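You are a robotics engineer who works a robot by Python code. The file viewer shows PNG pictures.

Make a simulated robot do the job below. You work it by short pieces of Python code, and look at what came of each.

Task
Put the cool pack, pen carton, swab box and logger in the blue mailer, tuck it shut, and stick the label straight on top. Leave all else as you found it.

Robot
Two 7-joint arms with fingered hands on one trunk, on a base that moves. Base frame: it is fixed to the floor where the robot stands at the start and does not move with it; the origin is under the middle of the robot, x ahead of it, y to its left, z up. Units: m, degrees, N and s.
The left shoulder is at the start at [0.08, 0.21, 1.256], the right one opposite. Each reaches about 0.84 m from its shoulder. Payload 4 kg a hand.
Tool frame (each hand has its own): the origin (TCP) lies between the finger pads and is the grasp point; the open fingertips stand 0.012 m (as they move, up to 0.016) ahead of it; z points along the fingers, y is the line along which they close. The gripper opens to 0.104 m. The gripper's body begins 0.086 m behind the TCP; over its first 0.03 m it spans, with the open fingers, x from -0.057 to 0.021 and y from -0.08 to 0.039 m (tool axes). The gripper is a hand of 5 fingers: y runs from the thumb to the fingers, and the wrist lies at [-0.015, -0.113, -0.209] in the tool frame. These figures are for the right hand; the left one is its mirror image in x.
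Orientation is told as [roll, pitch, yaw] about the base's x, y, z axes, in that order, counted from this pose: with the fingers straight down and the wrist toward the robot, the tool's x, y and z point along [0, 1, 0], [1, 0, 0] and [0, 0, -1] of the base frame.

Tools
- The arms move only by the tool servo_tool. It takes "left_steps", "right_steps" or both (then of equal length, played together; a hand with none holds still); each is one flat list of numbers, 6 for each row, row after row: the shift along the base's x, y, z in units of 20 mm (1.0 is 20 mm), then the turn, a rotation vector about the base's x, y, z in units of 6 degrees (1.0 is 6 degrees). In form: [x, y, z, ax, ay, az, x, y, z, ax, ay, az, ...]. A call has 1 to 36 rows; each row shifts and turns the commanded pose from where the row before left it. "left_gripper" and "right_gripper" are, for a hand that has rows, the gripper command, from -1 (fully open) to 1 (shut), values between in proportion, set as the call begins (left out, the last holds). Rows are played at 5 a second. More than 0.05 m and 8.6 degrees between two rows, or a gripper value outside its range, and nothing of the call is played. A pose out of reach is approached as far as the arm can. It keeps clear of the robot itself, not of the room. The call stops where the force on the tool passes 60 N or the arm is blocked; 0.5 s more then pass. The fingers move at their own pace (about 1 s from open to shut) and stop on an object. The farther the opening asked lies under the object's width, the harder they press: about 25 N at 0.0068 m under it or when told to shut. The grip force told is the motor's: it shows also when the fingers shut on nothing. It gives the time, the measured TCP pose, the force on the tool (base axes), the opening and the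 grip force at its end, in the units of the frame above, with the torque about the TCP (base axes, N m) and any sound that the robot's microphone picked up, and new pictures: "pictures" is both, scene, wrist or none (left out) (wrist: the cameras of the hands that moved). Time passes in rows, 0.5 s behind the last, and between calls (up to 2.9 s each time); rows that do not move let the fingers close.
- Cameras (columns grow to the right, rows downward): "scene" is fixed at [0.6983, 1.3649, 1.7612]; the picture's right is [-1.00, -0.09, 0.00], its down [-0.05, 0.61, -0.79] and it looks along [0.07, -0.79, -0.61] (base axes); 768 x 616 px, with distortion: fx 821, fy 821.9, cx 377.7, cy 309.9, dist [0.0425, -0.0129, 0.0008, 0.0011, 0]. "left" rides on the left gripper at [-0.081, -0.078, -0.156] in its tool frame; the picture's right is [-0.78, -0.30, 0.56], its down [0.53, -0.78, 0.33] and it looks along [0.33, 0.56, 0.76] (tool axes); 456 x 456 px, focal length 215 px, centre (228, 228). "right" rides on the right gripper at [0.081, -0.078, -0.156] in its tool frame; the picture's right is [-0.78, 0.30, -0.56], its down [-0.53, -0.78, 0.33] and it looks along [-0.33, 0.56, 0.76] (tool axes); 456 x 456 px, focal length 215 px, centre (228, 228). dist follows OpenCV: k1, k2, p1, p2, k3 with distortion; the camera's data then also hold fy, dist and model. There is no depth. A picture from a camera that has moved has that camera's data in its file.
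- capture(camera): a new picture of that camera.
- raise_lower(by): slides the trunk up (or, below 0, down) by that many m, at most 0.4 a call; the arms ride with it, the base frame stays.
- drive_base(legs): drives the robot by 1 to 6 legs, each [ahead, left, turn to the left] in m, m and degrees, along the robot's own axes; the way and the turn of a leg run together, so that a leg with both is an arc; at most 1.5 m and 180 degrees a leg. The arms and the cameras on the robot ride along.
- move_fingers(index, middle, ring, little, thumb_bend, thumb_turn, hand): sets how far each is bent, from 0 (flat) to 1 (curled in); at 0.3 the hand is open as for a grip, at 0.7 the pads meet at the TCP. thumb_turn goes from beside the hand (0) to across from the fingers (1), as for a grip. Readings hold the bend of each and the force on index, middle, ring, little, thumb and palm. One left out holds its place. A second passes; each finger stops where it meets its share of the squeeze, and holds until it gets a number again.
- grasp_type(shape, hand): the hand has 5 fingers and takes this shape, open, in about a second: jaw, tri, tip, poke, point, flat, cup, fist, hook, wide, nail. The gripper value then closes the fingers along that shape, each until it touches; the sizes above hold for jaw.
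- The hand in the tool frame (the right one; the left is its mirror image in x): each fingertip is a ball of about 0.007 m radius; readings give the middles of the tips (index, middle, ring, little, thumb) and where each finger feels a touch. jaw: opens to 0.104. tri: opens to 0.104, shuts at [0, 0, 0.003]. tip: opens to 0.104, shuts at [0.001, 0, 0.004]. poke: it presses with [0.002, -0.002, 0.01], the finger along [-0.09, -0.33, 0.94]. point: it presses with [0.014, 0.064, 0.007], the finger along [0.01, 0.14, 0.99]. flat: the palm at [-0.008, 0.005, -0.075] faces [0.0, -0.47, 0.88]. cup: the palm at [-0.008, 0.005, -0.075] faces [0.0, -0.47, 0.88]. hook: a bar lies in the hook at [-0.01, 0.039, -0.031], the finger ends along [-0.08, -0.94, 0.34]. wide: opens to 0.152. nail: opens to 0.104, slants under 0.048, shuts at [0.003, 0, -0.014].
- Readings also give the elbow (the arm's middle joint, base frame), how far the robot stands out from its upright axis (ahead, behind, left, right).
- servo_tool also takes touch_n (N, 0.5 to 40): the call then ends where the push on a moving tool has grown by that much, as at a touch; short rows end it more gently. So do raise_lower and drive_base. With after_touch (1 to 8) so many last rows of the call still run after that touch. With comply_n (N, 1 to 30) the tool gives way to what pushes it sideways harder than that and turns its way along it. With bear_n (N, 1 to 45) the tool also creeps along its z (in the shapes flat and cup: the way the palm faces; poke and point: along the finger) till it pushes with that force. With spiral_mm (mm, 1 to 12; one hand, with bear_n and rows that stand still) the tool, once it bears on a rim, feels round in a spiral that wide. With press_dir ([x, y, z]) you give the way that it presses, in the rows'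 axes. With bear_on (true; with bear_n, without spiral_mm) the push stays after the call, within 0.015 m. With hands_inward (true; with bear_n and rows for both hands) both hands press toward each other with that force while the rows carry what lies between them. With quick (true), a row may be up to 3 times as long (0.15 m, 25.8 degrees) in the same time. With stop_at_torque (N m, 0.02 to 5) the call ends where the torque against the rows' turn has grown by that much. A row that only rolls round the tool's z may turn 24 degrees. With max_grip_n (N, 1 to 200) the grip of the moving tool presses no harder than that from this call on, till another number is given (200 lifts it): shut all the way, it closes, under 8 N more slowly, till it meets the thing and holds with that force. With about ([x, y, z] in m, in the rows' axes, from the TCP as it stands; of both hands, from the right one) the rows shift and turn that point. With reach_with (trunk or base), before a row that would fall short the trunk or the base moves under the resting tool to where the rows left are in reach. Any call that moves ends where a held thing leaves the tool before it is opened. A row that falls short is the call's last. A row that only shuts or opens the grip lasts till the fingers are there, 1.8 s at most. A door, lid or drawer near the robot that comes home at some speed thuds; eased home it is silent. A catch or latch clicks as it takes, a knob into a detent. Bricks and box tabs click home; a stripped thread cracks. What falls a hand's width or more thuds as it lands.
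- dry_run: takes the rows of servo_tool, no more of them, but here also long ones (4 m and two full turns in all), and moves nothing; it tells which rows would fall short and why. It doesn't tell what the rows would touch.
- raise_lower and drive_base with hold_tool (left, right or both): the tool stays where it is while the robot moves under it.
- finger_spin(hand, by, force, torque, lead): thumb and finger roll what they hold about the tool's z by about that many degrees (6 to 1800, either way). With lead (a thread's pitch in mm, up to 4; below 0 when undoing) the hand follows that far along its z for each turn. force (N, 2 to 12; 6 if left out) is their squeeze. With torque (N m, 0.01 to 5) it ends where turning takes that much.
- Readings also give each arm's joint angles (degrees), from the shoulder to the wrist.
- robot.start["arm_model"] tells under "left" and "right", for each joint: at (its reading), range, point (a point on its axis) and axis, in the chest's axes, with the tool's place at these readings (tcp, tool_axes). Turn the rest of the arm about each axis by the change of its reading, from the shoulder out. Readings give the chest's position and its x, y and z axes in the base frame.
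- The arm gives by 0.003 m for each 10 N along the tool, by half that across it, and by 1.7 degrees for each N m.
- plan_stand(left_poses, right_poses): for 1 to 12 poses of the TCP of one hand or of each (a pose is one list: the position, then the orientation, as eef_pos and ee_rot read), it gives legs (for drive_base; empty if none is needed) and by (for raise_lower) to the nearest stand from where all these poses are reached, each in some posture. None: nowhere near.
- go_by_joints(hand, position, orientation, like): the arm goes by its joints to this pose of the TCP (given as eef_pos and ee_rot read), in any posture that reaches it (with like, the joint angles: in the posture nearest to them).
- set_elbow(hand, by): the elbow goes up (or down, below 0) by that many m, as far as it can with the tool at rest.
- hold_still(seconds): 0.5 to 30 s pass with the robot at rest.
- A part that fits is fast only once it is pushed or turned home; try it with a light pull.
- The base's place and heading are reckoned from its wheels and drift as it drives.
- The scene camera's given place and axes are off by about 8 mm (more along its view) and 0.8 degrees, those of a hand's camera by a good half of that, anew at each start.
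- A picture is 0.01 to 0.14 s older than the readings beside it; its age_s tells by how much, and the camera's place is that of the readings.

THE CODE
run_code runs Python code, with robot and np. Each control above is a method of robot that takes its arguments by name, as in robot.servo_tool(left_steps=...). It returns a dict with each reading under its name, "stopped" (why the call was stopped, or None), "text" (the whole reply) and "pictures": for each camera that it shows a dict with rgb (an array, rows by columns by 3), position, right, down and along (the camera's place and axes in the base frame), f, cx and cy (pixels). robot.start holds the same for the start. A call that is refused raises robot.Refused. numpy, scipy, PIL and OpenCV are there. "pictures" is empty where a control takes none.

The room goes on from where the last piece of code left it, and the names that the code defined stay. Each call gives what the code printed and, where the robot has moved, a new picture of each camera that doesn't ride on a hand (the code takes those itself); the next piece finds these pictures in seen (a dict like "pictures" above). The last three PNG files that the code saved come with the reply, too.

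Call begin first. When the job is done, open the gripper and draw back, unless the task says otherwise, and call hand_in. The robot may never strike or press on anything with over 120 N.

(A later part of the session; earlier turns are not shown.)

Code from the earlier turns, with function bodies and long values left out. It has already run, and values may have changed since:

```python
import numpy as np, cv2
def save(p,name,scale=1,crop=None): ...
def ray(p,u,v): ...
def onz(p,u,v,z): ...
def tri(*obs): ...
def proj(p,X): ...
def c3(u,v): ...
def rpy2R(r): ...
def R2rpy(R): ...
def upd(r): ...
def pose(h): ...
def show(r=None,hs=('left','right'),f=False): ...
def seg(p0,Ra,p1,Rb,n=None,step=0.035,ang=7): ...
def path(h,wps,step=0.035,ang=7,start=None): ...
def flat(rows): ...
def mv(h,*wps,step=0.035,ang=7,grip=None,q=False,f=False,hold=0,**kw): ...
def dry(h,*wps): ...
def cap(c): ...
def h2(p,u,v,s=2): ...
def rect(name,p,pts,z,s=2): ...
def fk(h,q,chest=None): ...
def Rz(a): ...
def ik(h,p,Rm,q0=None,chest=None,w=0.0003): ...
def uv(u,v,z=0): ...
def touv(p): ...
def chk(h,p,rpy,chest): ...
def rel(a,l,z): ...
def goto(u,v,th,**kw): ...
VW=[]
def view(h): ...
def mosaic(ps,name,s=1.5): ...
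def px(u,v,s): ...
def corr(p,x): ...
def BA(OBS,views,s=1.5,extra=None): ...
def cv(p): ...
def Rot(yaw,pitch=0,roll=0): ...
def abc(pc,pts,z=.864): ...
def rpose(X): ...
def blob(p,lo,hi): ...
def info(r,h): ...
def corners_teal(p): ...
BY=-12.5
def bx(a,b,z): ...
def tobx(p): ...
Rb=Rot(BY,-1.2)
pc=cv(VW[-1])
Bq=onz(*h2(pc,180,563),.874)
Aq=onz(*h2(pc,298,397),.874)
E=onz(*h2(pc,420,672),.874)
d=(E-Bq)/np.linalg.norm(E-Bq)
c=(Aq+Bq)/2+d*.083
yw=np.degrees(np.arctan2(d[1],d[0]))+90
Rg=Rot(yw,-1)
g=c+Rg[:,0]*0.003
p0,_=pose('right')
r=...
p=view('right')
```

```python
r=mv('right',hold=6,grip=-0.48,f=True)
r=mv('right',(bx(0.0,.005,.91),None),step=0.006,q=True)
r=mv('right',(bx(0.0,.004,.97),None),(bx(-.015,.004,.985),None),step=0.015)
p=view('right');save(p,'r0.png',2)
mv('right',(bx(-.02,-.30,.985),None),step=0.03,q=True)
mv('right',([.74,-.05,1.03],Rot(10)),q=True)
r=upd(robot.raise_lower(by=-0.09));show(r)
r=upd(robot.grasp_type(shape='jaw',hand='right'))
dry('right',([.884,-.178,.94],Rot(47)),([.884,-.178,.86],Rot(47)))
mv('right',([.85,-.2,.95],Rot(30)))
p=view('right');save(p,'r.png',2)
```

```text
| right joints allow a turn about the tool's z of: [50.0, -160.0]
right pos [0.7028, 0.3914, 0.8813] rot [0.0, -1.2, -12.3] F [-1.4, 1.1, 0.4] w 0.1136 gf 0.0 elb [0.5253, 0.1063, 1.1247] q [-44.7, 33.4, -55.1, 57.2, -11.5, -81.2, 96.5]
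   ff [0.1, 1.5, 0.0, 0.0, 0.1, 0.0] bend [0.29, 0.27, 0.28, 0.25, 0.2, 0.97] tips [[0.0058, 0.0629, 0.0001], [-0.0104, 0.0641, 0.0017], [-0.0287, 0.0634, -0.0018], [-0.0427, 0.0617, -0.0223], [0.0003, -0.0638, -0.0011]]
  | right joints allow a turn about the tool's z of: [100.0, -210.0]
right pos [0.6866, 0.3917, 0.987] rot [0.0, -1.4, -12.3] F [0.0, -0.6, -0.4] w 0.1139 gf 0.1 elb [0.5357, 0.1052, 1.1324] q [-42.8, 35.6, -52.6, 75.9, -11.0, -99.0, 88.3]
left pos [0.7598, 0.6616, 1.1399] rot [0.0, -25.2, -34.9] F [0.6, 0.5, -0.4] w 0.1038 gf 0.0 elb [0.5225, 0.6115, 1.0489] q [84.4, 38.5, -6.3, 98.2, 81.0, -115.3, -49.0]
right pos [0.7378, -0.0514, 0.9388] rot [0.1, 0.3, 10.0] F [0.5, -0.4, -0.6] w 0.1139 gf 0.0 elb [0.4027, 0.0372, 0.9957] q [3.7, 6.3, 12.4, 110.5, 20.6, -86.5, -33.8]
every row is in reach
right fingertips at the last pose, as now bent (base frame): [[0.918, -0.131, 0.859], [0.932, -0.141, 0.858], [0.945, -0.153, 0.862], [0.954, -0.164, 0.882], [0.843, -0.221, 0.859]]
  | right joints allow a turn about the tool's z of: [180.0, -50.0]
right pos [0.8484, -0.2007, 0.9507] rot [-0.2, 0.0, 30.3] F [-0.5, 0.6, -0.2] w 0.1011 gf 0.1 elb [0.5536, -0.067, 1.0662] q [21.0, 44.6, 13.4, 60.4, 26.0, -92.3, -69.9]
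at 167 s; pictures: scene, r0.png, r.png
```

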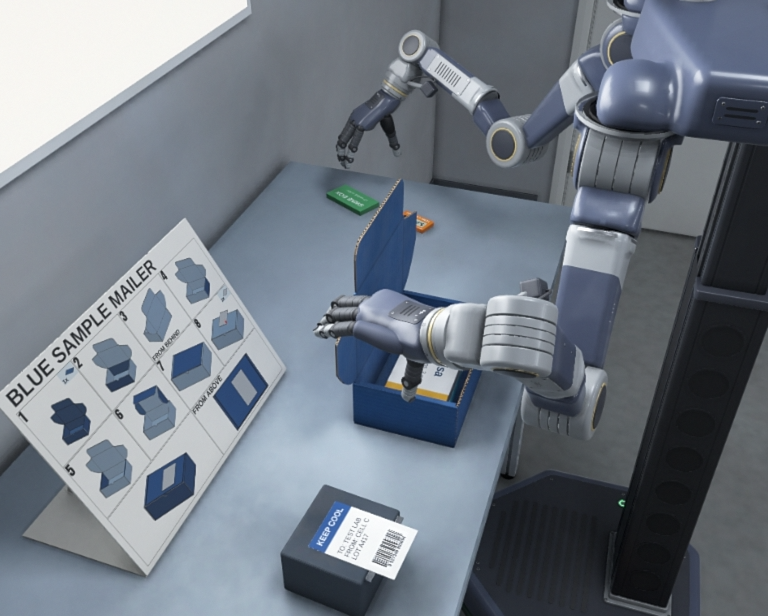

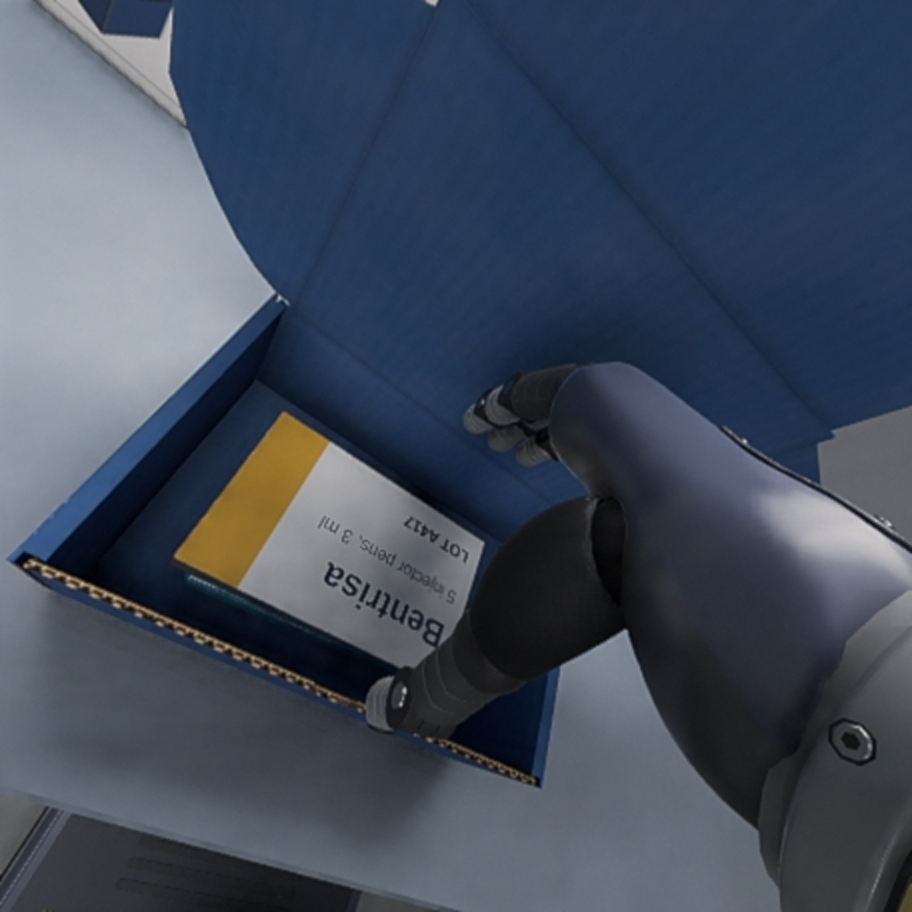

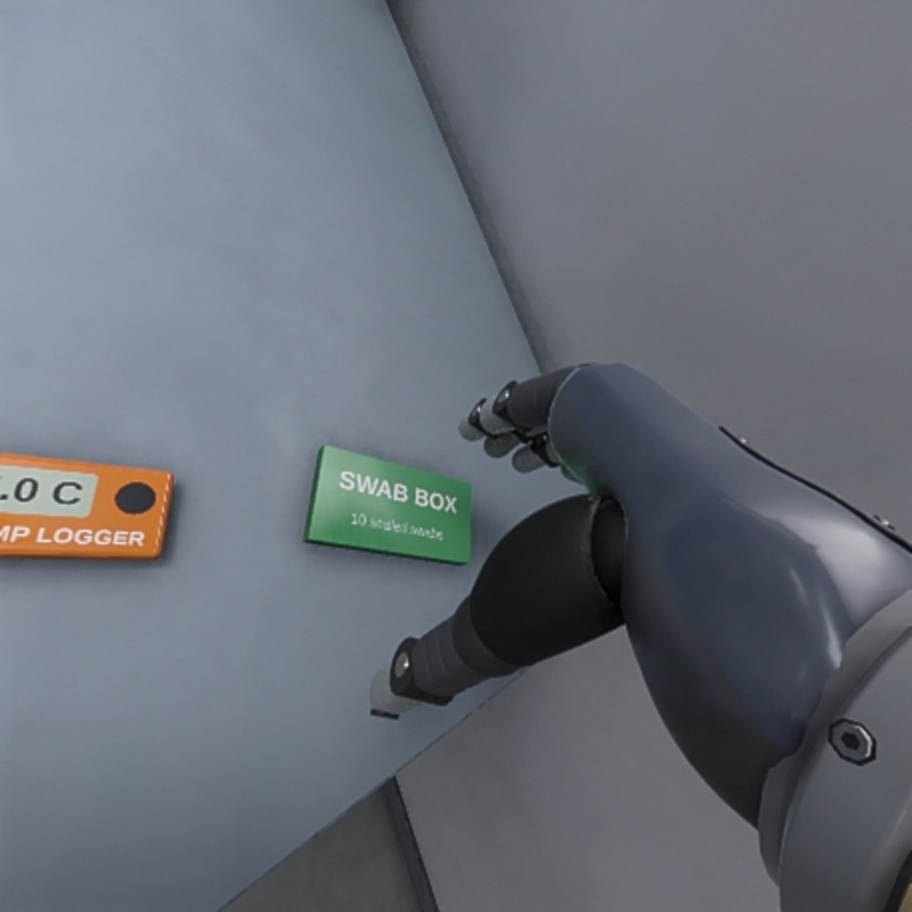

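```python
pc=cv(VW[-1]);X=rect('swab',pc,[(307,539),(324,445),(471,484),(470,562)],.865)
c,yw=rpose(X);print(c,yw)
Rg=Rot(yw,0);g=c+Rg[:,0]*0.003
mv('right',([g[0],g[1],.92],Rg),([g[0],g[1],.88],Rg),grip=-0.6,step=0.015,q=True)
r=mv('right',([g[0],g[1],.855],Rg),step=0.004,touch_n=3.5,f=True)
r=mv('right',hold=10,grip=0.3,max_grip_n=8,f=True);info(r,'right')
p0,_=pose('right')
r=mv('right',(p0+[0,0,.02],None),step=0.004,hold=4,f=True);info(r,'right')
p=view('right');save(p,'r.png',2)
```

```text
swab c [ 0.8909 -0.1859  0.865 ] sides [0.0584, 0.1118, 0.0575, 0.1123] hd [49.4, -39.6, -130.0, 140.8]
[[ 0.8287 -0.1725  0.865 ]
 [ 0.8666 -0.1282  0.865 ]
 [ 0.9527 -0.1995  0.865 ]
 [ 0.9157 -0.2435  0.865 ]]
[ 0.8909 -0.1859  0.865 ] 50.24378437543167
STOPPED: stopped in row 7 (right hand): the force on the tool changed by as much as was asked; the commanded pose now lies on the row's line, as far along as the tool got
  | right joints allow a turn about the tool's z of: [170.0, 0.0]
  | stopped in row 7 (right hand): the force on the tool changed by as much as was asked; the commanded pose now lies on the row's line, as far along as the tool got
right pos [0.89, -0.1813, 0.8608] rot [0.1, -0.4, 50.0] F [0.6, -0.1, 2.6] w 0.0815 gf 0.0 elb [0.5921, -0.0982, 1.1231] q [22.2, 58.3, 10.1, 18.4, 29.6, -77.7, -96.3]
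   ff [0.1, 1.9, 0.0, 0.0, 0.0, 0.0] bend [0.39, 0.38, 0.38, 0.39, 0.39, 0.98] tips [[0.0062, 0.0478, 0.0043], [-0.0117, 0.0487, 0.0041], [-0.0277, 0.0492, 0.0], [-0.0433, 0.0495, -0.0151], [0.0007, -0.0503, 0.0027]]
  | right joints allow a turn about the tool's z of: [170.0, 0.0]
right pos [0.8898, -0.1813, 0.8608] rot [0.0, -0.2, 50.0] F [0.4, 0.4, 2.9] w 0.0522 gf 7.7 elb [0.5921, -0.0982, 1.1231] q [22.2, 58.3, 10.1, 18.5, 29.5, -77.7, -96.1]
   ff [5.7, 2.5, 1.1, 0.0, 8.2, 0.1] bend [0.51, 0.5, 0.5, 0.54, 0.5, 1.0] tips [[0.006, 0.0322, 0.0042], [-0.0112, 0.0336, 0.0033], [-0.027, 0.0331, 0.0002], [-0.0432, 0.0303, -0.012], [0.0003, -0.0354, 0.0024]]
   mean [0.25, 0.06, 2.41] torque [0.02, -0.02, -0.02] touch [[0.0062, 0.0276, 0.0039], [-0.0095, 0.0314, 0.0086], [-0.0273, 0.0268, -0.0004], None, [0.0006, -0.0313, 0.0045]]
  | right joints allow a turn about the tool's z of: [170.0, -10.0]
right pos [0.888, -0.182, 0.8806] rot [0.1, -0.2, 50.0] F [0.4, -0.9, -0.6] w 0.0521 gf 7.7 elb [0.5916, -0.0932, 1.115] q [21.7, 57.1, 9.9, 24.3, 29.3, -81.5, -93.5]
   ff [5.5, 0.7, 0.6, 0.0, 7.2, 0.0] bend [0.5, 0.5, 0.5, 0.54, 0.5, 0.99] tips [[0.0061, 0.0327, 0.0029], [-0.0112, 0.0336, 0.0033], [-0.027, 0.0331, 0.0002], [-0.0432, 0.0303, -0.012], [0.0015, -0.035, 0.0032]]
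   mean [0.0, -0.12, -0.14] torque [0.0, -0.02, -0.03] touch [[0.0058, 0.0281, 0.0044], [-0.0113, 0.027, 0.0043], [-0.0267, 0.027, 0.0004], None, [0.0004, -0.0304, 0.0026]]
at 175 s; pictures: scene, r.png
```

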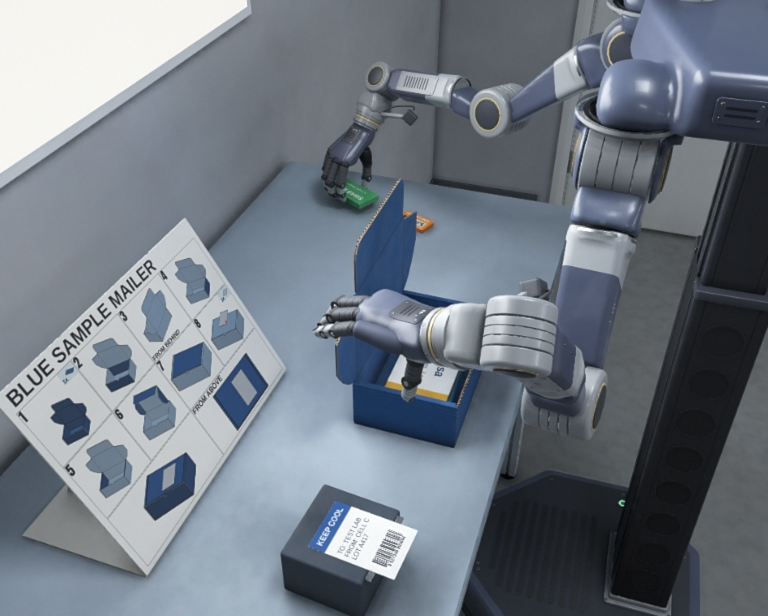

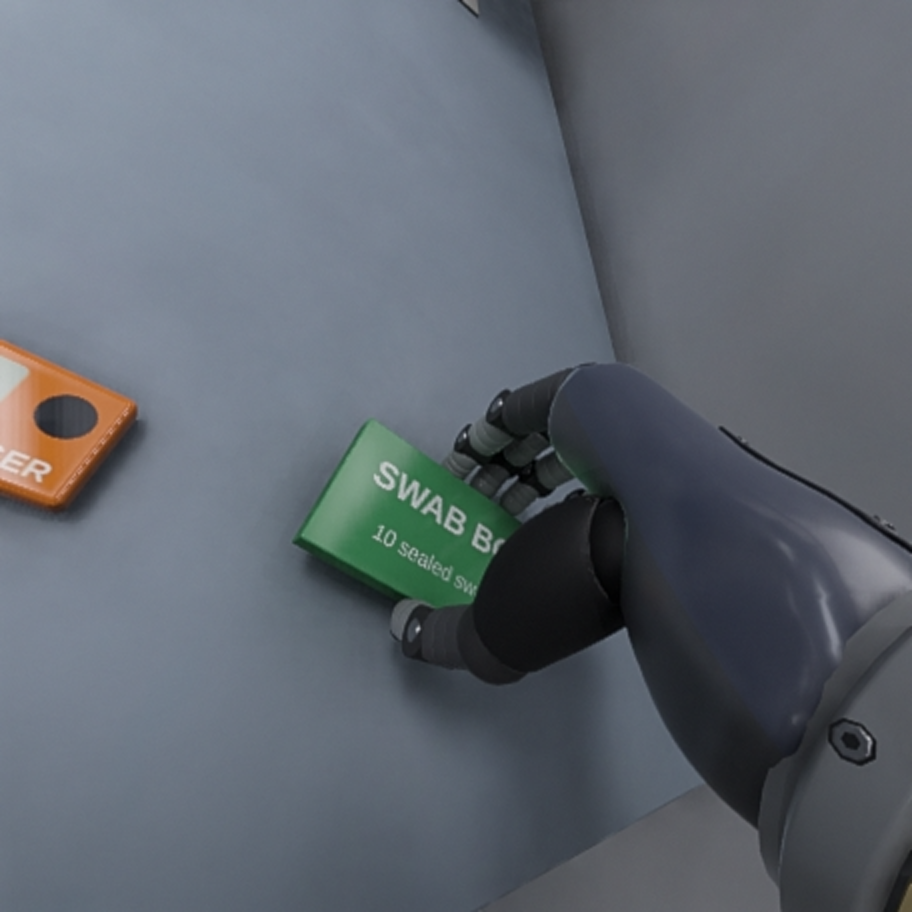

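```python
BC=bx(.002,0,0)
Rb=Rot(BY,0)
r=mv('right',([.87,-.16,.92],None),([.75,-.0,.92],Rot(5)),(bx(-.015,-.27,.90),Rb),step=0.02,ang=4,f=True)
r=upd(robot.raise_lower(by=0.085));show(r,('right',),f=True)
r=mv('right',(bx(-.012,0.02,.975),Rb),(bx(0.004,.03,.965),Rb),(bx(0.004,.03,.925),Rb),step=0.016,f=True)
r=mv('right',(bx(0.004,.03,.89),Rb),step=0.003,touch_n=3,f=True)
print(tobx(pose('right')[0]))
p=view('right');save(p,'r.png',2)
```

```text
| right joints allow a turn about the tool's z of: [50.0, -110.0]
right pos [0.63, 0.1252, 0.8996] rot [-0.3, 0.3, -12.2] F [0.1, -0.3, -1.2] w 0.0526 gf 8.1 elb [0.2557, 0.0112, 1.0292] q [-18.8, -23.1, -22.0, 123.7, -31.3, -72.9, 38.7]
   ff [5.5, 0.6, 0.8, 0.0, 6.9, 0.1] bend [0.5, 0.5, 0.51, 0.54, 0.5, 0.99] tips [[0.0061, 0.0327, 0.0029], [-0.0112, 0.0336, 0.0033], [-0.0269, 0.0327, 0.0009], [-0.0432, 0.0303, -0.012], [0.0015, -0.035, 0.0032]]
right pos [0.6305, 0.1269, 0.9842] rot [-0.3, 0.3, -12.2] F [0.0, -0.1, 0.2] w 0.0524 gf 8.1 elb [0.2531, 0.0126, 1.1155] q [-19.6, -22.9, -21.5, 123.6, -31.3, -73.0, 39.1]
   ff [5.3, 0.9, 1.3, 0.0, 7.5, 0.0] bend [0.5, 0.5, 0.5, 0.54, 0.5, 1.0] tips [[0.0061, 0.0327, 0.0029], [-0.0112, 0.0336, 0.0033], [-0.0269, 0.0327, 0.0009], [-0.0432, 0.0303, -0.012], [-0.0003, -0.0337, 0.0026]]
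  | right joints allow a turn about the tool's z of: [50.0, -160.0]
right pos [0.7126, 0.4139, 0.9256] rot [0.1, -0.3, -12.8] F [-0.6, -0.1, -0.3] w 0.0523 gf 7.5 elb [0.5178, 0.1331, 1.1278] q [-52.4, 35.4, -39.5, 58.8, -15.8, -85.9, 88.7]
   ff [5.2, 0.8, 1.3, 0.0, 7.3, 0.0] bend [0.5, 0.5, 0.51, 0.54, 0.5, 1.0] tips [[0.0061, 0.0327, 0.0029], [-0.0112, 0.0336, 0.0033], [-0.0283, 0.0328, 0.0008], [-0.0432, 0.0303, -0.012], [-0.0003, -0.0337, 0.0026]]
STOPPED: stopped in row 11 (right hand): the force on the tool changed by as much as was asked; the commanded pose now lies on the row's line, as far along as the tool got
  | right joints allow a turn about the tool's z of: [40.0, -150.0]
  | stopped in row 11 (right hand): the force on the tool changed by as much as was asked; the commanded pose now lies on the row's line, as far along as the tool got
right pos [0.7124, 0.4137, 0.9008] rot [0.0, -0.3, -12.4] F [0.1, 0.6, -0.2] w 0.0523 gf 8.3 elb [0.5153, 0.1338, 1.1281] q [-53.3, 35.1, -39.5, 54.0, -16.0, -81.4, 90.5]
   ff [5.8, 0.6, 1.0, 0.0, 7.7, 0.1] bend [0.5, 0.49, 0.5, 0.54, 0.5, 1.0] tips [[0.0056, 0.0315, 0.0046], [-0.0099, 0.0337, 0.0042], [-0.0283, 0.0328, 0.0008], [-0.0432, 0.0303, -0.012], [-0.0003, -0.0337, 0.0026]]
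[0.0046 0.0285 0.9008]
at 192 s; pictures: scene, r.png
```

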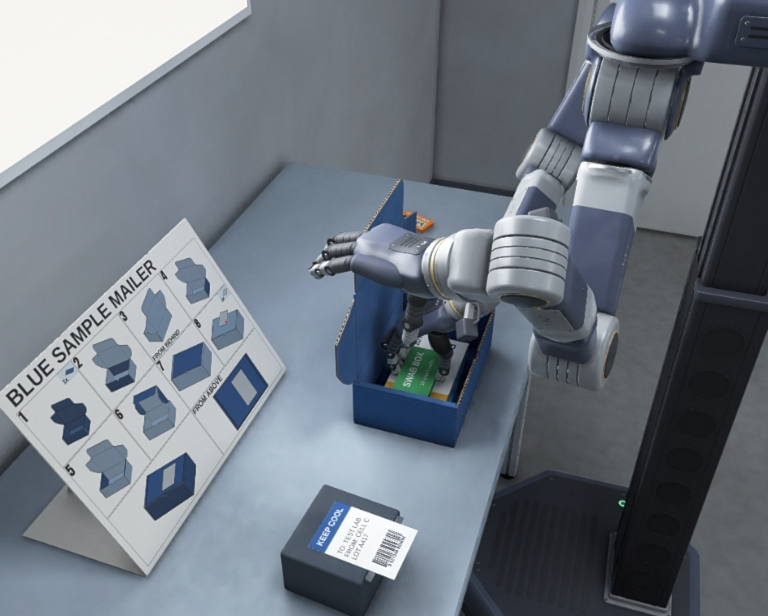

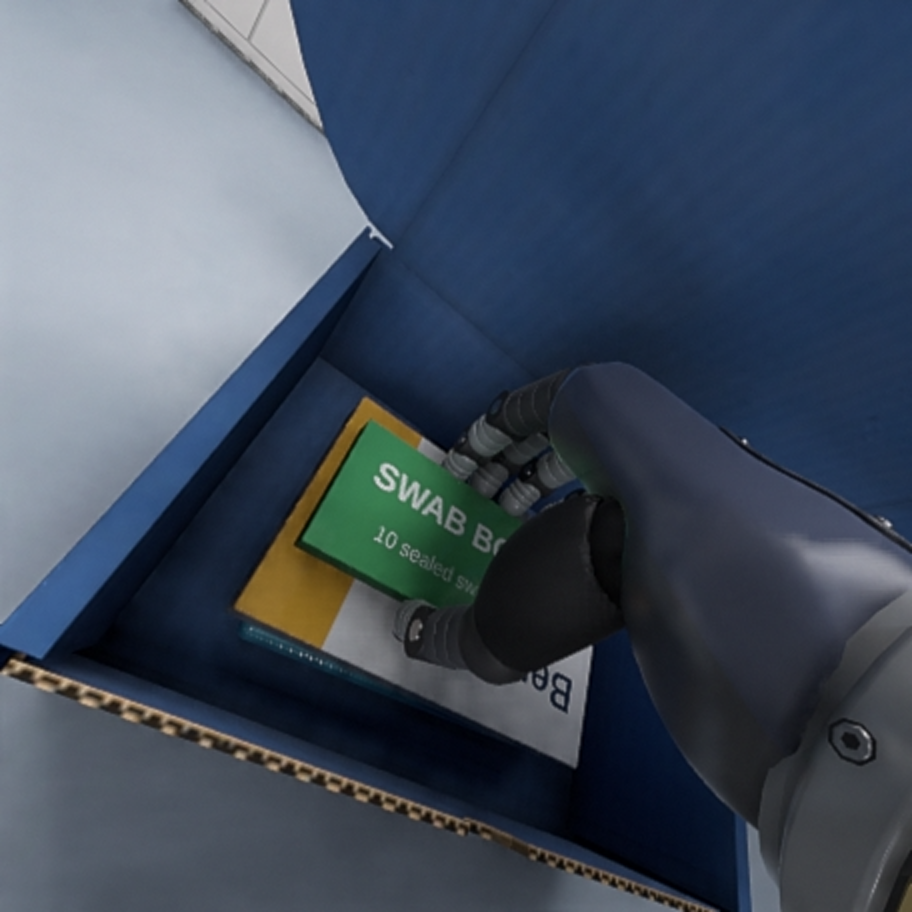

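```python
r=mv('right',(bx(0.004,.029,.902),None),hold=5,grip=-0.38,f=True)
r=mv('right',(bx(0.002,.029,.925),None),step=0.006,q=True)
r=mv('right',(bx(-.012,.02,.985),None),step=0.015)
p=view('right');save(p,'r0.png',2)
mv('right',(bx(-.02,-.30,.985),None),step=0.03,q=True)
mv('right',([.74,-.12,.94],Rot(-30)),grip=-1)
p=view('right');save(p,'r.png',2)
```

```text
| right joints allow a turn about the tool's z of: [40.0, -150.0]
right pos [0.7128, 0.4145, 0.9022] rot [-0.2, 0.3, -12.4] F [0.0, -0.3, 0.8] w 0.0731 gf 0.0 elb [0.5171, 0.1327, 1.1268] q [-53.6, 35.5, -39.2, 53.8, -15.4, -81.8, 90.1]
   ff [0.0, 0.1, 0.1, 0.0, 0.0, 0.1] bend [0.42, 0.43, 0.43, 0.43, 0.42, 0.99] tips [[0.0058, 0.0434, 0.0043], [-0.0091, 0.0424, 0.004], [-0.0281, 0.0434, -0.0003], [-0.0428, 0.0436, -0.0122], [0.0012, -0.0441, 0.0023]]
  | right joints allow a turn about the tool's z of: [80.0, -190.0]
right pos [0.6935, 0.4102, 0.9856] rot [-0.1, 0.2, -12.4] F [1.4, -0.4, -0.9] w 0.0731 gf 0.0 elb [0.5173, 0.1307, 1.1273] q [-52.0, 35.5, -38.3, 70.6, -15.7, -96.7, 83.6]
  | right joints allow a turn about the tool's z of: [180.0, -200.0]
right pos [0.7392, -0.1205, 0.9396] rot [-0.1, -0.3, -29.9] F [0.1, -0.6, -0.2] w 0.0936 gf 0.0 elb [0.3614, 0.045, 1.0832] q [-5.3, -0.9, 18.0, 99.9, -3.4, -61.8, 6.1]
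at 200 s; pictures: scene, r0.png, r.png
```

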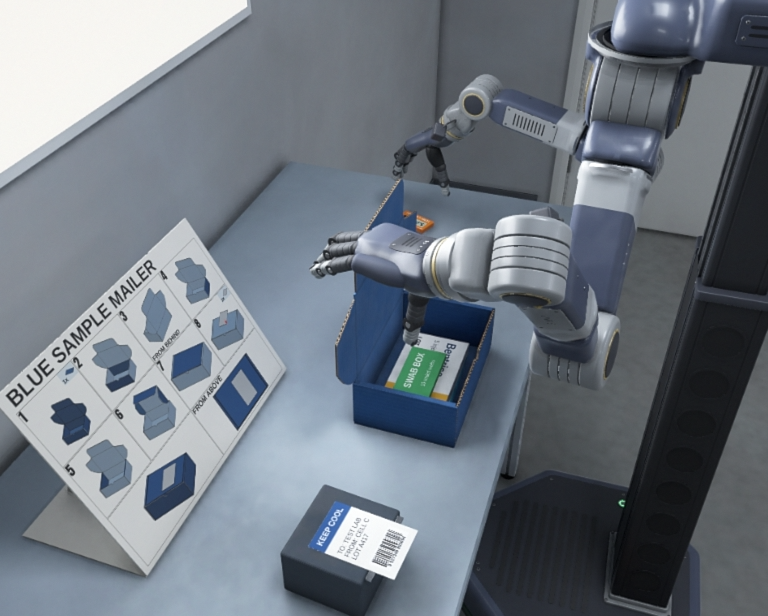

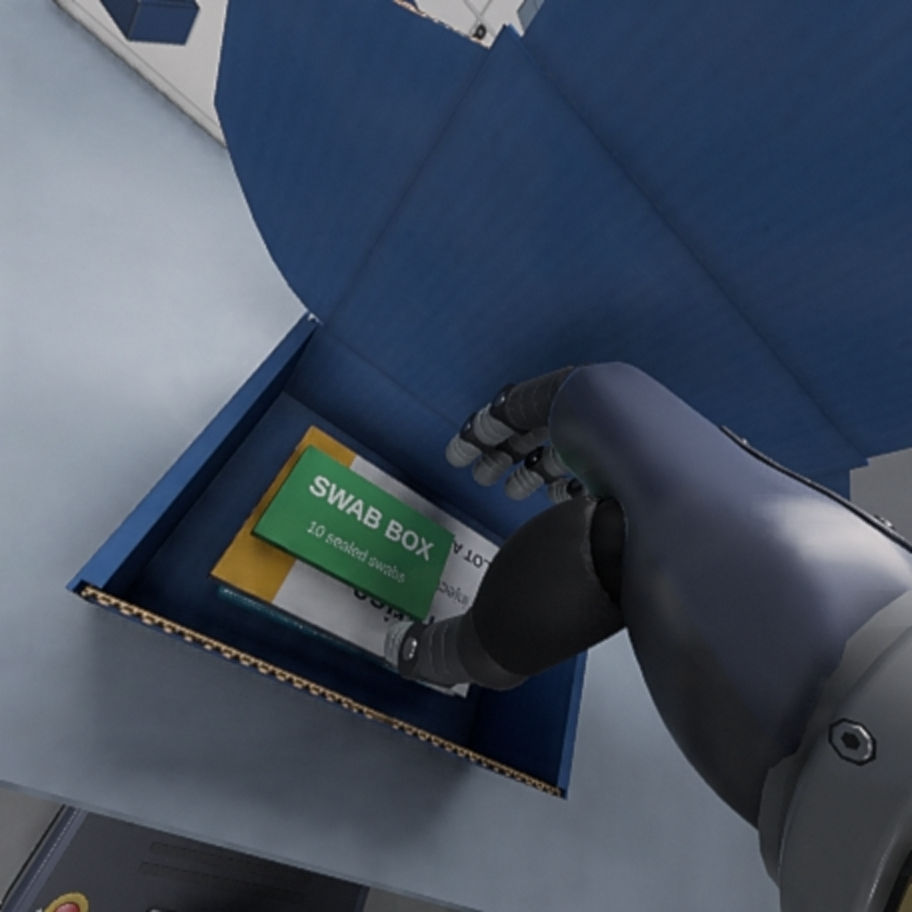

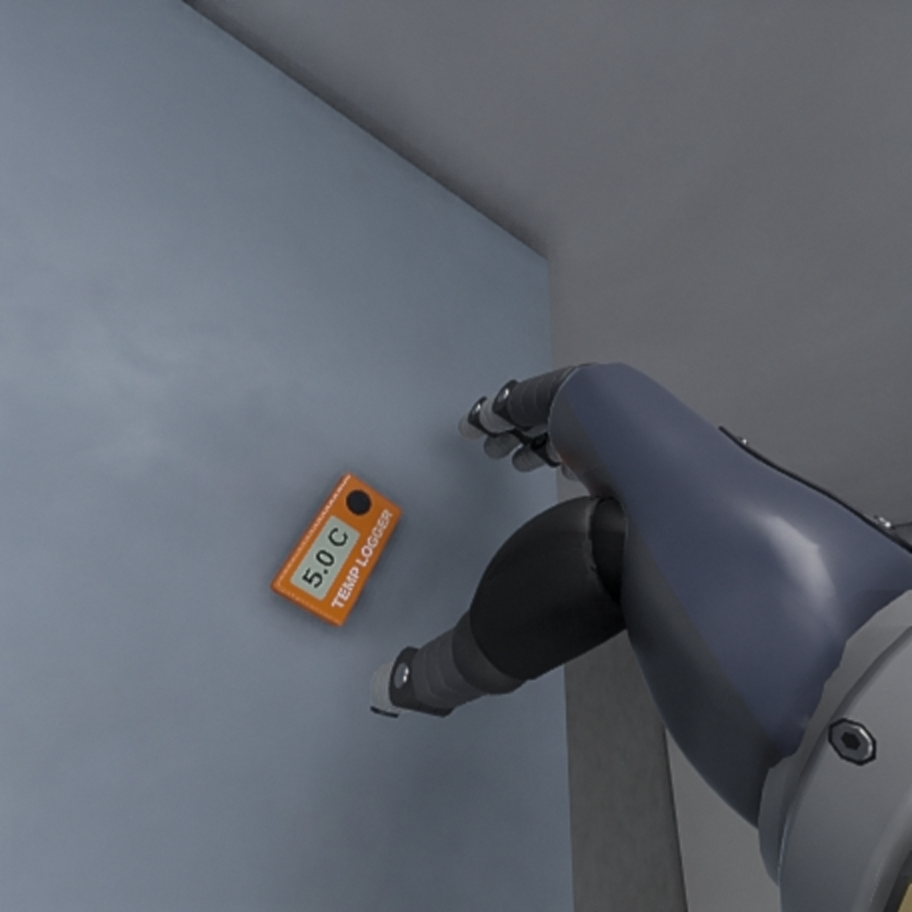

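```python
pb=cv(VW[-2]);print([tobx(onz(*h2(pb,*q),.905)) for q in [(310,446),(254,529),(428,615),(452,534)]],tobx(onz(*h2(pb,466,695),.89)))
pc=cv(VW[-1]);X=rect('log',pc,[(274,585),(350,473),(402,512),(341,625)],.863)
c,yw=rpose(X);print(c,yw)
Rg=Rot(yw,0);g=c+Rg[:,0]*0.003
mv('right',([g[0],g[1],.90],Rg),([g[0],g[1],.88],Rg),step=0.015,q=True)
r=mv('right',([g[0],g[1],.855],Rg),step=0.004,touch_n=3.5,f=True)
r=mv('right',hold=10,grip=0.0,max_grip_n=8,f=True);info(r,'right')
p0,_=pose('right')
r=mv('right',(p0+[0,0,.02],None),step=0.004,hold=4,f=True);info(r,'right')
p=view('right');save(p,'r.png',2)
```

```text
[array([0.0298, 0.0803, 0.905 ]), array([-0.0263,  0.081 ,  0.905 ]), array([-0.0233, -0.0295,  0.905 ]), array([ 0.0305, -0.0264,  0.905 ])] [-0.0515 -0.0816  0.89  ]
log c [ 0.7483 -0.1062  0.863 ] sides [0.074, 0.04, 0.0733, 0.0402] hd [-34.6, -125.5, 145.6, 55.5]
[[ 0.7293 -0.0688  0.863 ]
 [ 0.7902 -0.1108  0.863 ]
 [ 0.767  -0.1433  0.863 ]
 [ 0.7065 -0.1019  0.863 ]]
[ 0.7483 -0.1062  0.863 ] -34.79174980688522
STOPPED: stopped in row 6 (right hand): the force on the tool changed by as much as was asked; the commanded pose now lies on the row's line, as far along as the tool got
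  | right joints allow a turn about the tool's z of: [160.0, -180.0]
  | stopped in row 6 (right hand): the force on the tool changed by as much as was asked; the commanded pose now lies on the row's line, as far along as the tool got
right pos [0.7493, -0.1039, 0.8616] rot [0.4, -0.1, -34.9] F [-0.4, 0.6, 0.6] w 0.0935 gf 0.0 elb [0.3616, 0.0452, 1.0845] q [-7.8, -1.3, 14.6, 85.2, -12.3, -48.5, 21.8]
   ff [0.1, 0.2, 0.0, 0.0, 0.0, 0.0] bend [0.31, 0.3, 0.3, 0.32, 0.36, 0.97] tips [[0.0061, 0.059, 0.0015], [-0.011, 0.0591, 0.0037], [-0.0284, 0.0601, -0.0008], [-0.0431, 0.0569, -0.0201], [-0.0003, -0.0597, 0.0005]]
  | right joints allow a turn about the tool's z of: [160.0, -180.0]
right pos [0.7487, -0.1047, 0.8611] rot [0.4, -0.2, -34.9] F [0.4, -0.2, 2.7] w 0.0683 gf 8.0 elb [0.3598, 0.0421, 1.0809] q [-7.8, -1.4, 14.6, 85.3, -12.4, -48.5, 21.9]
   ff [5.8, 4.5, 1.2, 0.0, 8.8, 0.0] bend [0.42, 0.41, 0.46, 0.46, 0.46, 0.99] tips [[0.0065, 0.0441, 0.0037], [-0.0103, 0.045, 0.0027], [-0.0279, 0.0393, 0.0002], [-0.0433, 0.0397, -0.0126], [-0.0006, -0.0406, 0.0029]]
   mean [-0.06, 0.2, 1.53] torque [-0.08, -0.07, -0.02] touch [[0.0062, 0.0388, 0.0039], [-0.0112, 0.0417, 0.0068], [-0.0228, 0.0394, 0.0001], None, [0.0005, -0.0359, 0.0035]]
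  | right joints allow a turn about the tool's z of: [160.0, -190.0]
right pos [0.7481, -0.104, 0.8807] rot [0.4, 0.0, -34.9] F [0.1, -0.1, -1.0] w 0.0704 gf 7.7 elb [0.3603, 0.0445, 1.0834] q [-7.7, -1.5, 14.6, 89.1, -11.6, -52.3, 20.7]
   ff [5.4, 2.9, 0.2, 0.0, 8.4, 0.0] bend [0.42, 0.41, 0.46, 0.46, 0.45, 1.0] tips [[0.0073, 0.0441, 0.0042], [-0.01, 0.0445, 0.0044], [-0.0279, 0.0393, 0.0002], [-0.0433, 0.0397, -0.0126], [-0.0006, -0.041, 0.0033]]
   mean [-0.19, 0.13, -0.2] torque [0.01, -0.02, -0.01] touch [[0.0069, 0.039, 0.0036], [-0.0112, 0.0396, 0.0044], None, None, [-0.0005, -0.0359, 0.0029]]
at 210 s; pictures: scene, r.png
```

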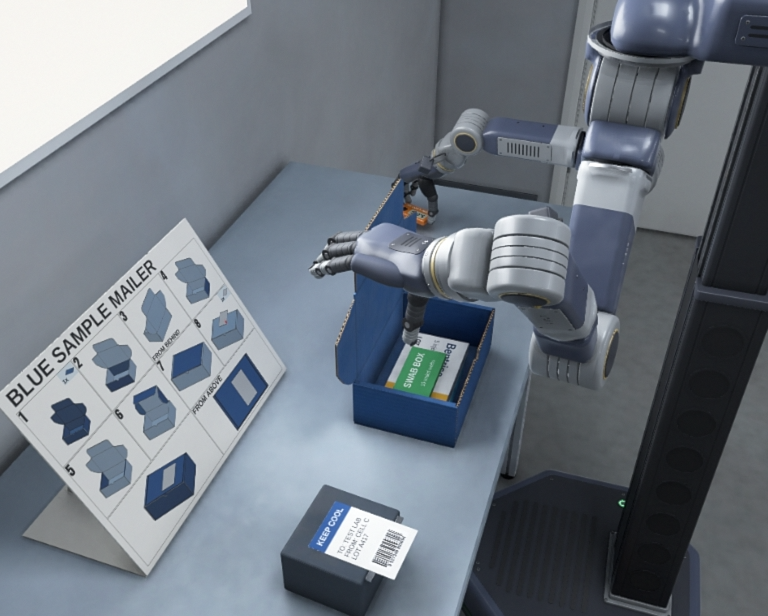

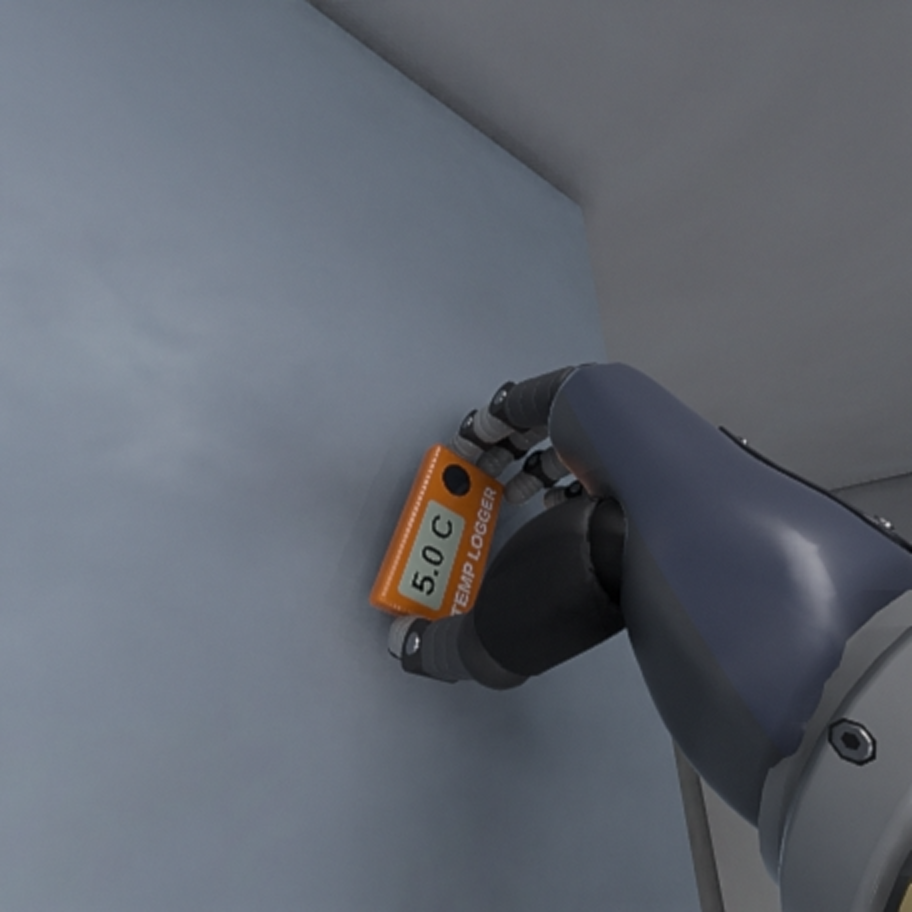

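```python
r=mv('right',([.72,-.05,.92],None),(bx(-.015,-.27,.975),Rb),(bx(-.012,-.051,.975),Rb),(bx(-.001,-.051,.96),Rb),(bx(-.001,-.051,.925),Rb),step=0.018,ang=4,f=True)
p=view('right');save(p,'r0.png',2)
r=mv('right',(bx(-.001,-.051,.89),Rb),step=0.003,touch_n=3,f=True)
print(tobx(pose('right')[0]))
p0,_=pose('right')
if p0[2]<.906:
    r=mv('right',(p0+[0,0,.001],None),hold=5,grip=-0.66,f=True)
    r=mv('right',(bx(-.002,-.051,.925),None),step=0.006,q=True)
    r=mv('right',(bx(-.015,-.04,.985),None),(bx(-.04,-.05,1.02),None),step=0.015)
p=view('right');save(p,'r.png',2)
```

```text
| right joints allow a turn about the tool's z of: [110.0, -230.0]
right pos [0.6926, 0.3376, 0.9226] rot [-0.2, -0.2, -12.5] F [-0.4, 0.2, -0.5] w 0.0698 gf 8.4 elb [0.4636, 0.0673, 1.095] q [-42.7, 19.8, -37.7, 78.0, -24.7, -87.3, 79.9]
   ff [5.7, 2.7, 0.5, 0.0, 8.5, 0.0] bend [0.42, 0.41, 0.46, 0.46, 0.45, 1.0] tips [[0.0054, 0.0442, 0.0036], [-0.0112, 0.0446, 0.004], [-0.0278, 0.0379, 0.0006], [-0.0433, 0.0397, -0.0126], [0.0001, -0.0413, 0.003]]
STOPPED: stopped in row 10 (right hand): the force on the tool changed by as much as was asked; the commanded pose now lies on the row's line, as far along as the tool got
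  | right joints allow a turn about the tool's z of: [110.0, -210.0]
  | stopped in row 10 (right hand): the force on the tool changed by as much as was asked; the commanded pose now lies on the row's line, as far along as the tool got
right pos [0.6865, 0.3372, 0.9] rot [-0.2, -0.3, -12.5] F [0.0, 0.3, -0.4] w 0.0699 gf 8.5 elb [0.463, 0.068, 1.091] q [-43.2, 18.6, -38.0, 74.7, -25.6, -83.8, 82.5]
   ff [5.8, 3.4, 0.6, 0.0, 8.6, 0.0] bend [0.42, 0.41, 0.46, 0.46, 0.45, 1.0] tips [[0.0054, 0.0442, 0.0036], [-0.0112, 0.0446, 0.004], [-0.0278, 0.0379, 0.0006], [-0.0433, 0.0397, -0.0126], [0.0001, -0.0413, 0.003]]
[-0.0041 -0.0518  0.9   ]
  | right joints allow a turn about the tool's z of: [110.0, -210.0]
right pos [0.6878, 0.339, 0.8997] rot [-0.2, -0.2, -12.5] F [-0.4, 0.9, 0.6] w 0.0854 gf 0.0 elb [0.4616, 0.0686, 1.0943] q [-43.2, 18.7, -38.0, 74.6, -25.5, -83.9, 82.5]
   ff [0.0, 0.0, 0.0, 0.2, 0.0, 0.1] bend [0.37, 0.36, 0.37, 0.38, 0.37, 0.98] tips [[0.0064, 0.0492, 0.0039], [-0.0105, 0.0504, 0.0041], [-0.0276, 0.0493, 0.001], [-0.0423, 0.0501, -0.0143], [-0.0005, -0.0508, 0.003]]
  | right joints allow a turn about the tool's z of: [20.0, -260.0]
right pos [0.6516, 0.3465, 1.0211] rot [-0.1, -0.3, -12.5] F [0.6, 0.5, 0.1] w 0.0854 gf 0.1 elb [0.4803, 0.0872, 1.1005] q [-48.0, 23.7, -37.6, 93.3, -24.0, -107.0, 76.1]
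at 225 s; pictures: scene, r0.png, r.png
```

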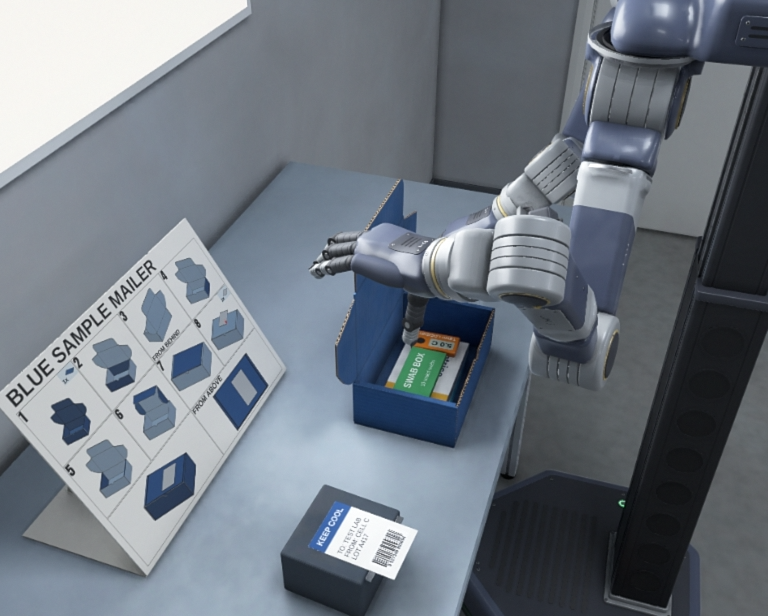

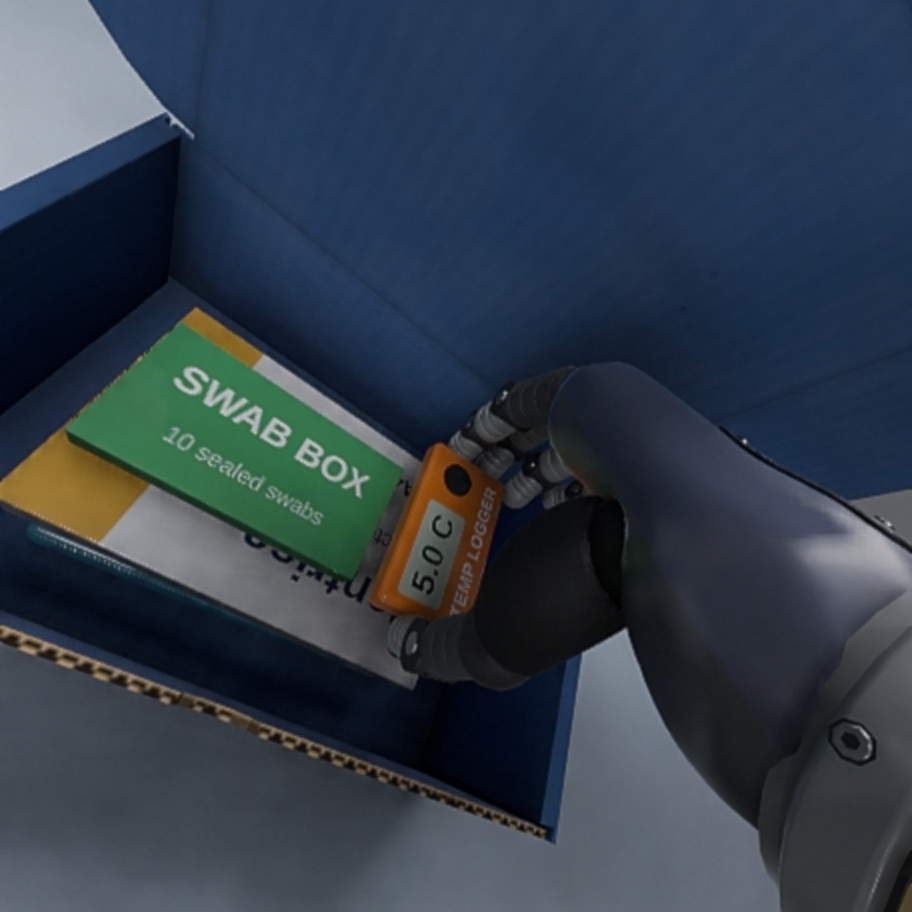

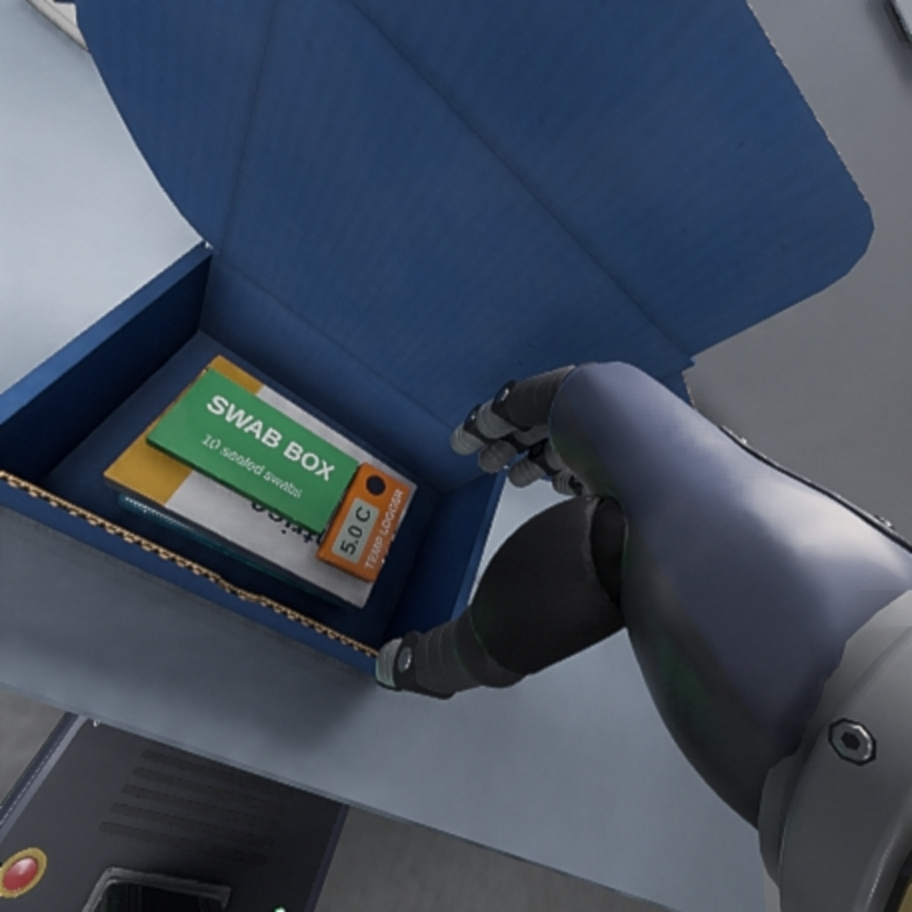

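```python
def Rbx(): return Rz(BY)
def flap_pose(s,psi,tau,w=.045,z=1.05,a0=.081,b0=.113):
    ps,t=np.radians(psi),np.radians(tau)
    f=np.array([-np.sin(ps),s*np.cos(ps),0]);n=np.array([np.cos(ps),s*np.sin(ps),0])
    zt=-f*np.cos(t)-np.array([0,0,1])*np.sin(t)
    Rm=Rbx()@np.column_stack([np.cross(n,zt),n,zt])
    p=np.array([a0,s*b0,z])+w*f
    return bx(*p),Rm
def sweep(h,poses,chest,q0):
    q=np.array(q0,float)
    for p,Rm in poses:
        q,e,ea,pts=ik(h,p,Rm,q,chest)
        print('  err',round(e,3),round(ea,1),'q',np.round(q),'elb',tobx(pts[3]).round(2),'wr',tobx(pts[5]).round(2))
for (a,b,z) in [(-.42,0,1.44),(-.42,.1,1.44),(-.5,0,1.4)]:
  for tau in (35,50):
    print(a,b,z,tau);ch=(bx(a,b,z),Rz(BY))
    sweep('right',[flap_pose(-1,ps,tau) for ps in (0,45,90,115,135)],ch,[20,20,-30,90,40,-70,-30])
```

```text
-0.42 0 1.44 35
  err 0.0 0.0 q [ 34.  11. -14.  79.  64. -70. -13.] elb [-0.31 -0.23  1.14] wr [-0.03 -0.34  1.16]
  err 0.0 0.0 q [ 62. -31. -40. 104.  31. -30.   9.] elb [-0.43 -0.07  1.19] wr [-0.16 -0.19  1.16]
  err 0.0 0.0 q [ 83. -64. -52.  88.  26.  29.  -1.] elb [-0.39  0.06  1.32] wr [-0.14  0.    1.16]
  err 0.0 0.0 q [ 97. -65. -63.  64.  30.  64.   4.] elb [-0.33  0.07  1.32] wr [-0.08  0.08  1.16]
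  err 0.012 4.1 q [106. -56. -90.  48.  59.  91.   5.] elb [-0.29  0.03  1.27] wr [-0.02  0.12  1.17]
-0.42 0 1.44 50
  err 0.0 0.0 q [ 32.  10. -17.  88.  47. -68.  -6.] elb [-0.32 -0.23  1.14] wr [-0.03 -0.3   1.2 ]
  err 0.0 0.0 q [ 67. -29. -53. 108.  -7. -39.  34.] elb [-0.42 -0.07  1.18] wr [-0.13 -0.17  1.2 ]
  err 0.0 0.0 q [ 75. -33. -88.  90. -82. -68. 128.] elb [-0.4  -0.06  1.19] wr [-0.11  0.    1.2 ]
  err 0.0 0.0 q [  97.  -46. -100.   68.  -99.  -85.  151.] elb [-0.34  0.01  1.23] wr [-0.04  0.07  1.2 ]
  err 0.014 4.6 q [ 106.  -59.  -90.   56. -112.  -89.  169.] elb [-0.29  0.04  1.28] wr [-0.01  0.09  1.21]
-0.42 0.1 1.44 35
  err 0.0 0.0 q [ 42.  20.  -8.  67.  65. -82. -22.] elb [-0.28 -0.17  1.15] wr [-0.03 -0.34  1.16]
  err 0.0 0.0 q [ 50. -17. -19. 102.  45. -40.   7.] elb [-0.41 -0.03  1.16] wr [-0.16 -0.19  1.16]
  err 0.0 0.0 q [ 88. -58. -47.  98.  35.  10.  -8.] elb [-0.37  0.15  1.29] wr [-0.14  0.    1.16]
  err 0.0 0.0 q [ 99. -64. -57.  80.  32.  46.  -1.] elb [-0.32  0.16  1.32] wr [-0.08  0.08  1.16]
  err 0.006 1.8 q [106. -49. -90.  62.  65.  83.  -5.] elb [-0.3   0.11  1.24] wr [-0.01  0.12  1.16]
-0.42 0.1 1.44 50
  err 0.0 0.0 q [ 41.  17. -11.  79.  53. -78. -18.] elb [-0.29 -0.16  1.15] wr [-0.03 -0.3   1.2 ]
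  err 0.0 0.0 q [ 46. -13. -25. 107.  14. -46.  29.] elb [-0.41 -0.05  1.15] wr [-0.13 -0.17  1.2 ]
  err 0.0 0.0 q [ 30.  -6. -52. 101. -54. -79. 126.] elb [-0.39 -0.1   1.14] wr [-0.11  0.    1.2 ]
  err 0.0 0.0 q [   3.   18.  -45.   83.  -38. -114.  156.] elb [-0.26 -0.13  1.15] wr [-0.04  0.07  1.2 ]
  err 0.0 0.0 q [ -41.   29.   18.   64.  -58. -114.  161.] elb [-0.25 -0.02  1.17] wr [0.03 0.1  1.2 ]
-0.5 0 1.4 35
  err 0.0 0.0 q [ 26.  26. -13.  67.  64. -67.  -6.] elb [-0.32 -0.26  1.12] wr [-0.03 -0.34  1.16]
  err 0.0 0.0 q [ 22.  -2. -25.  99.  -2. -34.  68.] elb [-0.45 -0.21  1.1 ] wr [-0.16 -0.19  1.16]
  err 0.0 0.0 q [ -9.  16. -36.  82. -53. -90. 151.] elb [-0.35 -0.21  1.11] wr [-0.14  0.    1.16]
  err 0.0 0.0 q [ -28.   36.  -24.   54.  -46. -111.  171.] elb [-0.27 -0.14  1.15] wr [-0.07  0.08  1.16]
  err 0.016 7.4 q [ -52.   53.   44.   37.  -90. -103.  171.] elb [-0.29 -0.02  1.21] wr [-0.02  0.1   1.18]
-0.5 0 1.4 50
  err 0.0 0.0 q [ 25.  26. -16.  76.  48. -67.   1.] elb [-0.32 -0.26  1.12] wr [-0.03 -0.3   1.2 ]
  err 0.0 0.0 q [ 12.   6. -22. 100. -12. -55.  72.] elb [-0.41 -0.22  1.1 ] wr [-0.13 -0.17  1.2 ]
  err 0.0 0.0 q [-15.  23. -27.  82. -43. -98. 135.] elb [-0.32 -0.19  1.12] wr [-0.11  0.    1.2 ]
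  err 0.0 0.0 q [ -27.   40.  -18.   56.  -39. -114.  158.] elb [-0.26 -0.13  1.16] wr [-0.04  0.07  1.2 ]
  err 0.003 1.2 q [ -45.   61.   48.   26.  -87. -105.  171.] elb [-0.25 -0.02  1.24] wr [0.02 0.1  1.2 ]
at 225 s; pictures: none, as the robot has not moved
```

```python
t=touv(bx(-.45,0,0));goto(t[0],t[1],BY)
def side_R(s,tau=25,phi=15):
    # hand points inward (s=+1 left hand), phi deg forward, tau deg down; fingers on the far side
    ph,t=np.radians(phi),np.radians(tau)
    d=np.array([np.sin(ph),-s*np.cos(ph),0]);y=np.array([np.cos(ph),s*np.sin(ph),0])
    zt=d*np.cos(t)-np.array([0,0,1])*np.sin(t)
    return Rbx()@np.column_stack([np.cross(y,zt),y,zt])
HS={'left':1,'right':-1}
for h,s in HS.items(): print(h,tobx(pose(h)[0]));dry(h,(bx(-.08,s*.26,1.08),side_R(s)))
```

```text
left pos [0.6696, 0.8879, 1.2226] rot [-0.1, -25.1, -34.6] F [0.2, 0.7, 0.2] w 0.1038 gf 0.1 elb [0.4323, 0.8341, 1.1342] q [84.2, 38.3, -6.2, 98.5, 80.9, -115.3, -48.9]
right pos [0.5611, 0.5716, 1.0206] rot [-0.3, -0.2, -12.4] F [0.0, -0.1, -0.6] w 0.0854 gf 0.0 elb [0.3925, 0.3143, 1.1032] q [-48.0, 23.7, -37.5, 93.2, -23.9, -107.0, 76.1]
base [0.1513 0.5278 0.    ] -11.8 [0.2635, 0.4855, 1.3826]
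left [-0.1398  0.4822  1.2226]
every row is in reach
left fingertips at the last pose, as now bent (base frame): [[0.738, 0.654, 1.085], [0.739, 0.661, 1.069], [0.739, 0.672, 1.055], [0.735, 0.695, 1.05], [0.621, 0.653, 1.08]]
right [-0.1773  0.1499  1.0206]
every row is in reach
right fingertips at the last pose, as now bent (base frame): [[0.615, 0.133, 1.083], [0.612, 0.127, 1.068], [0.607, 0.118, 1.054], [0.597, 0.1, 1.047], [0.524, 0.177, 1.078]]
at 227 s; pictures: scene
```

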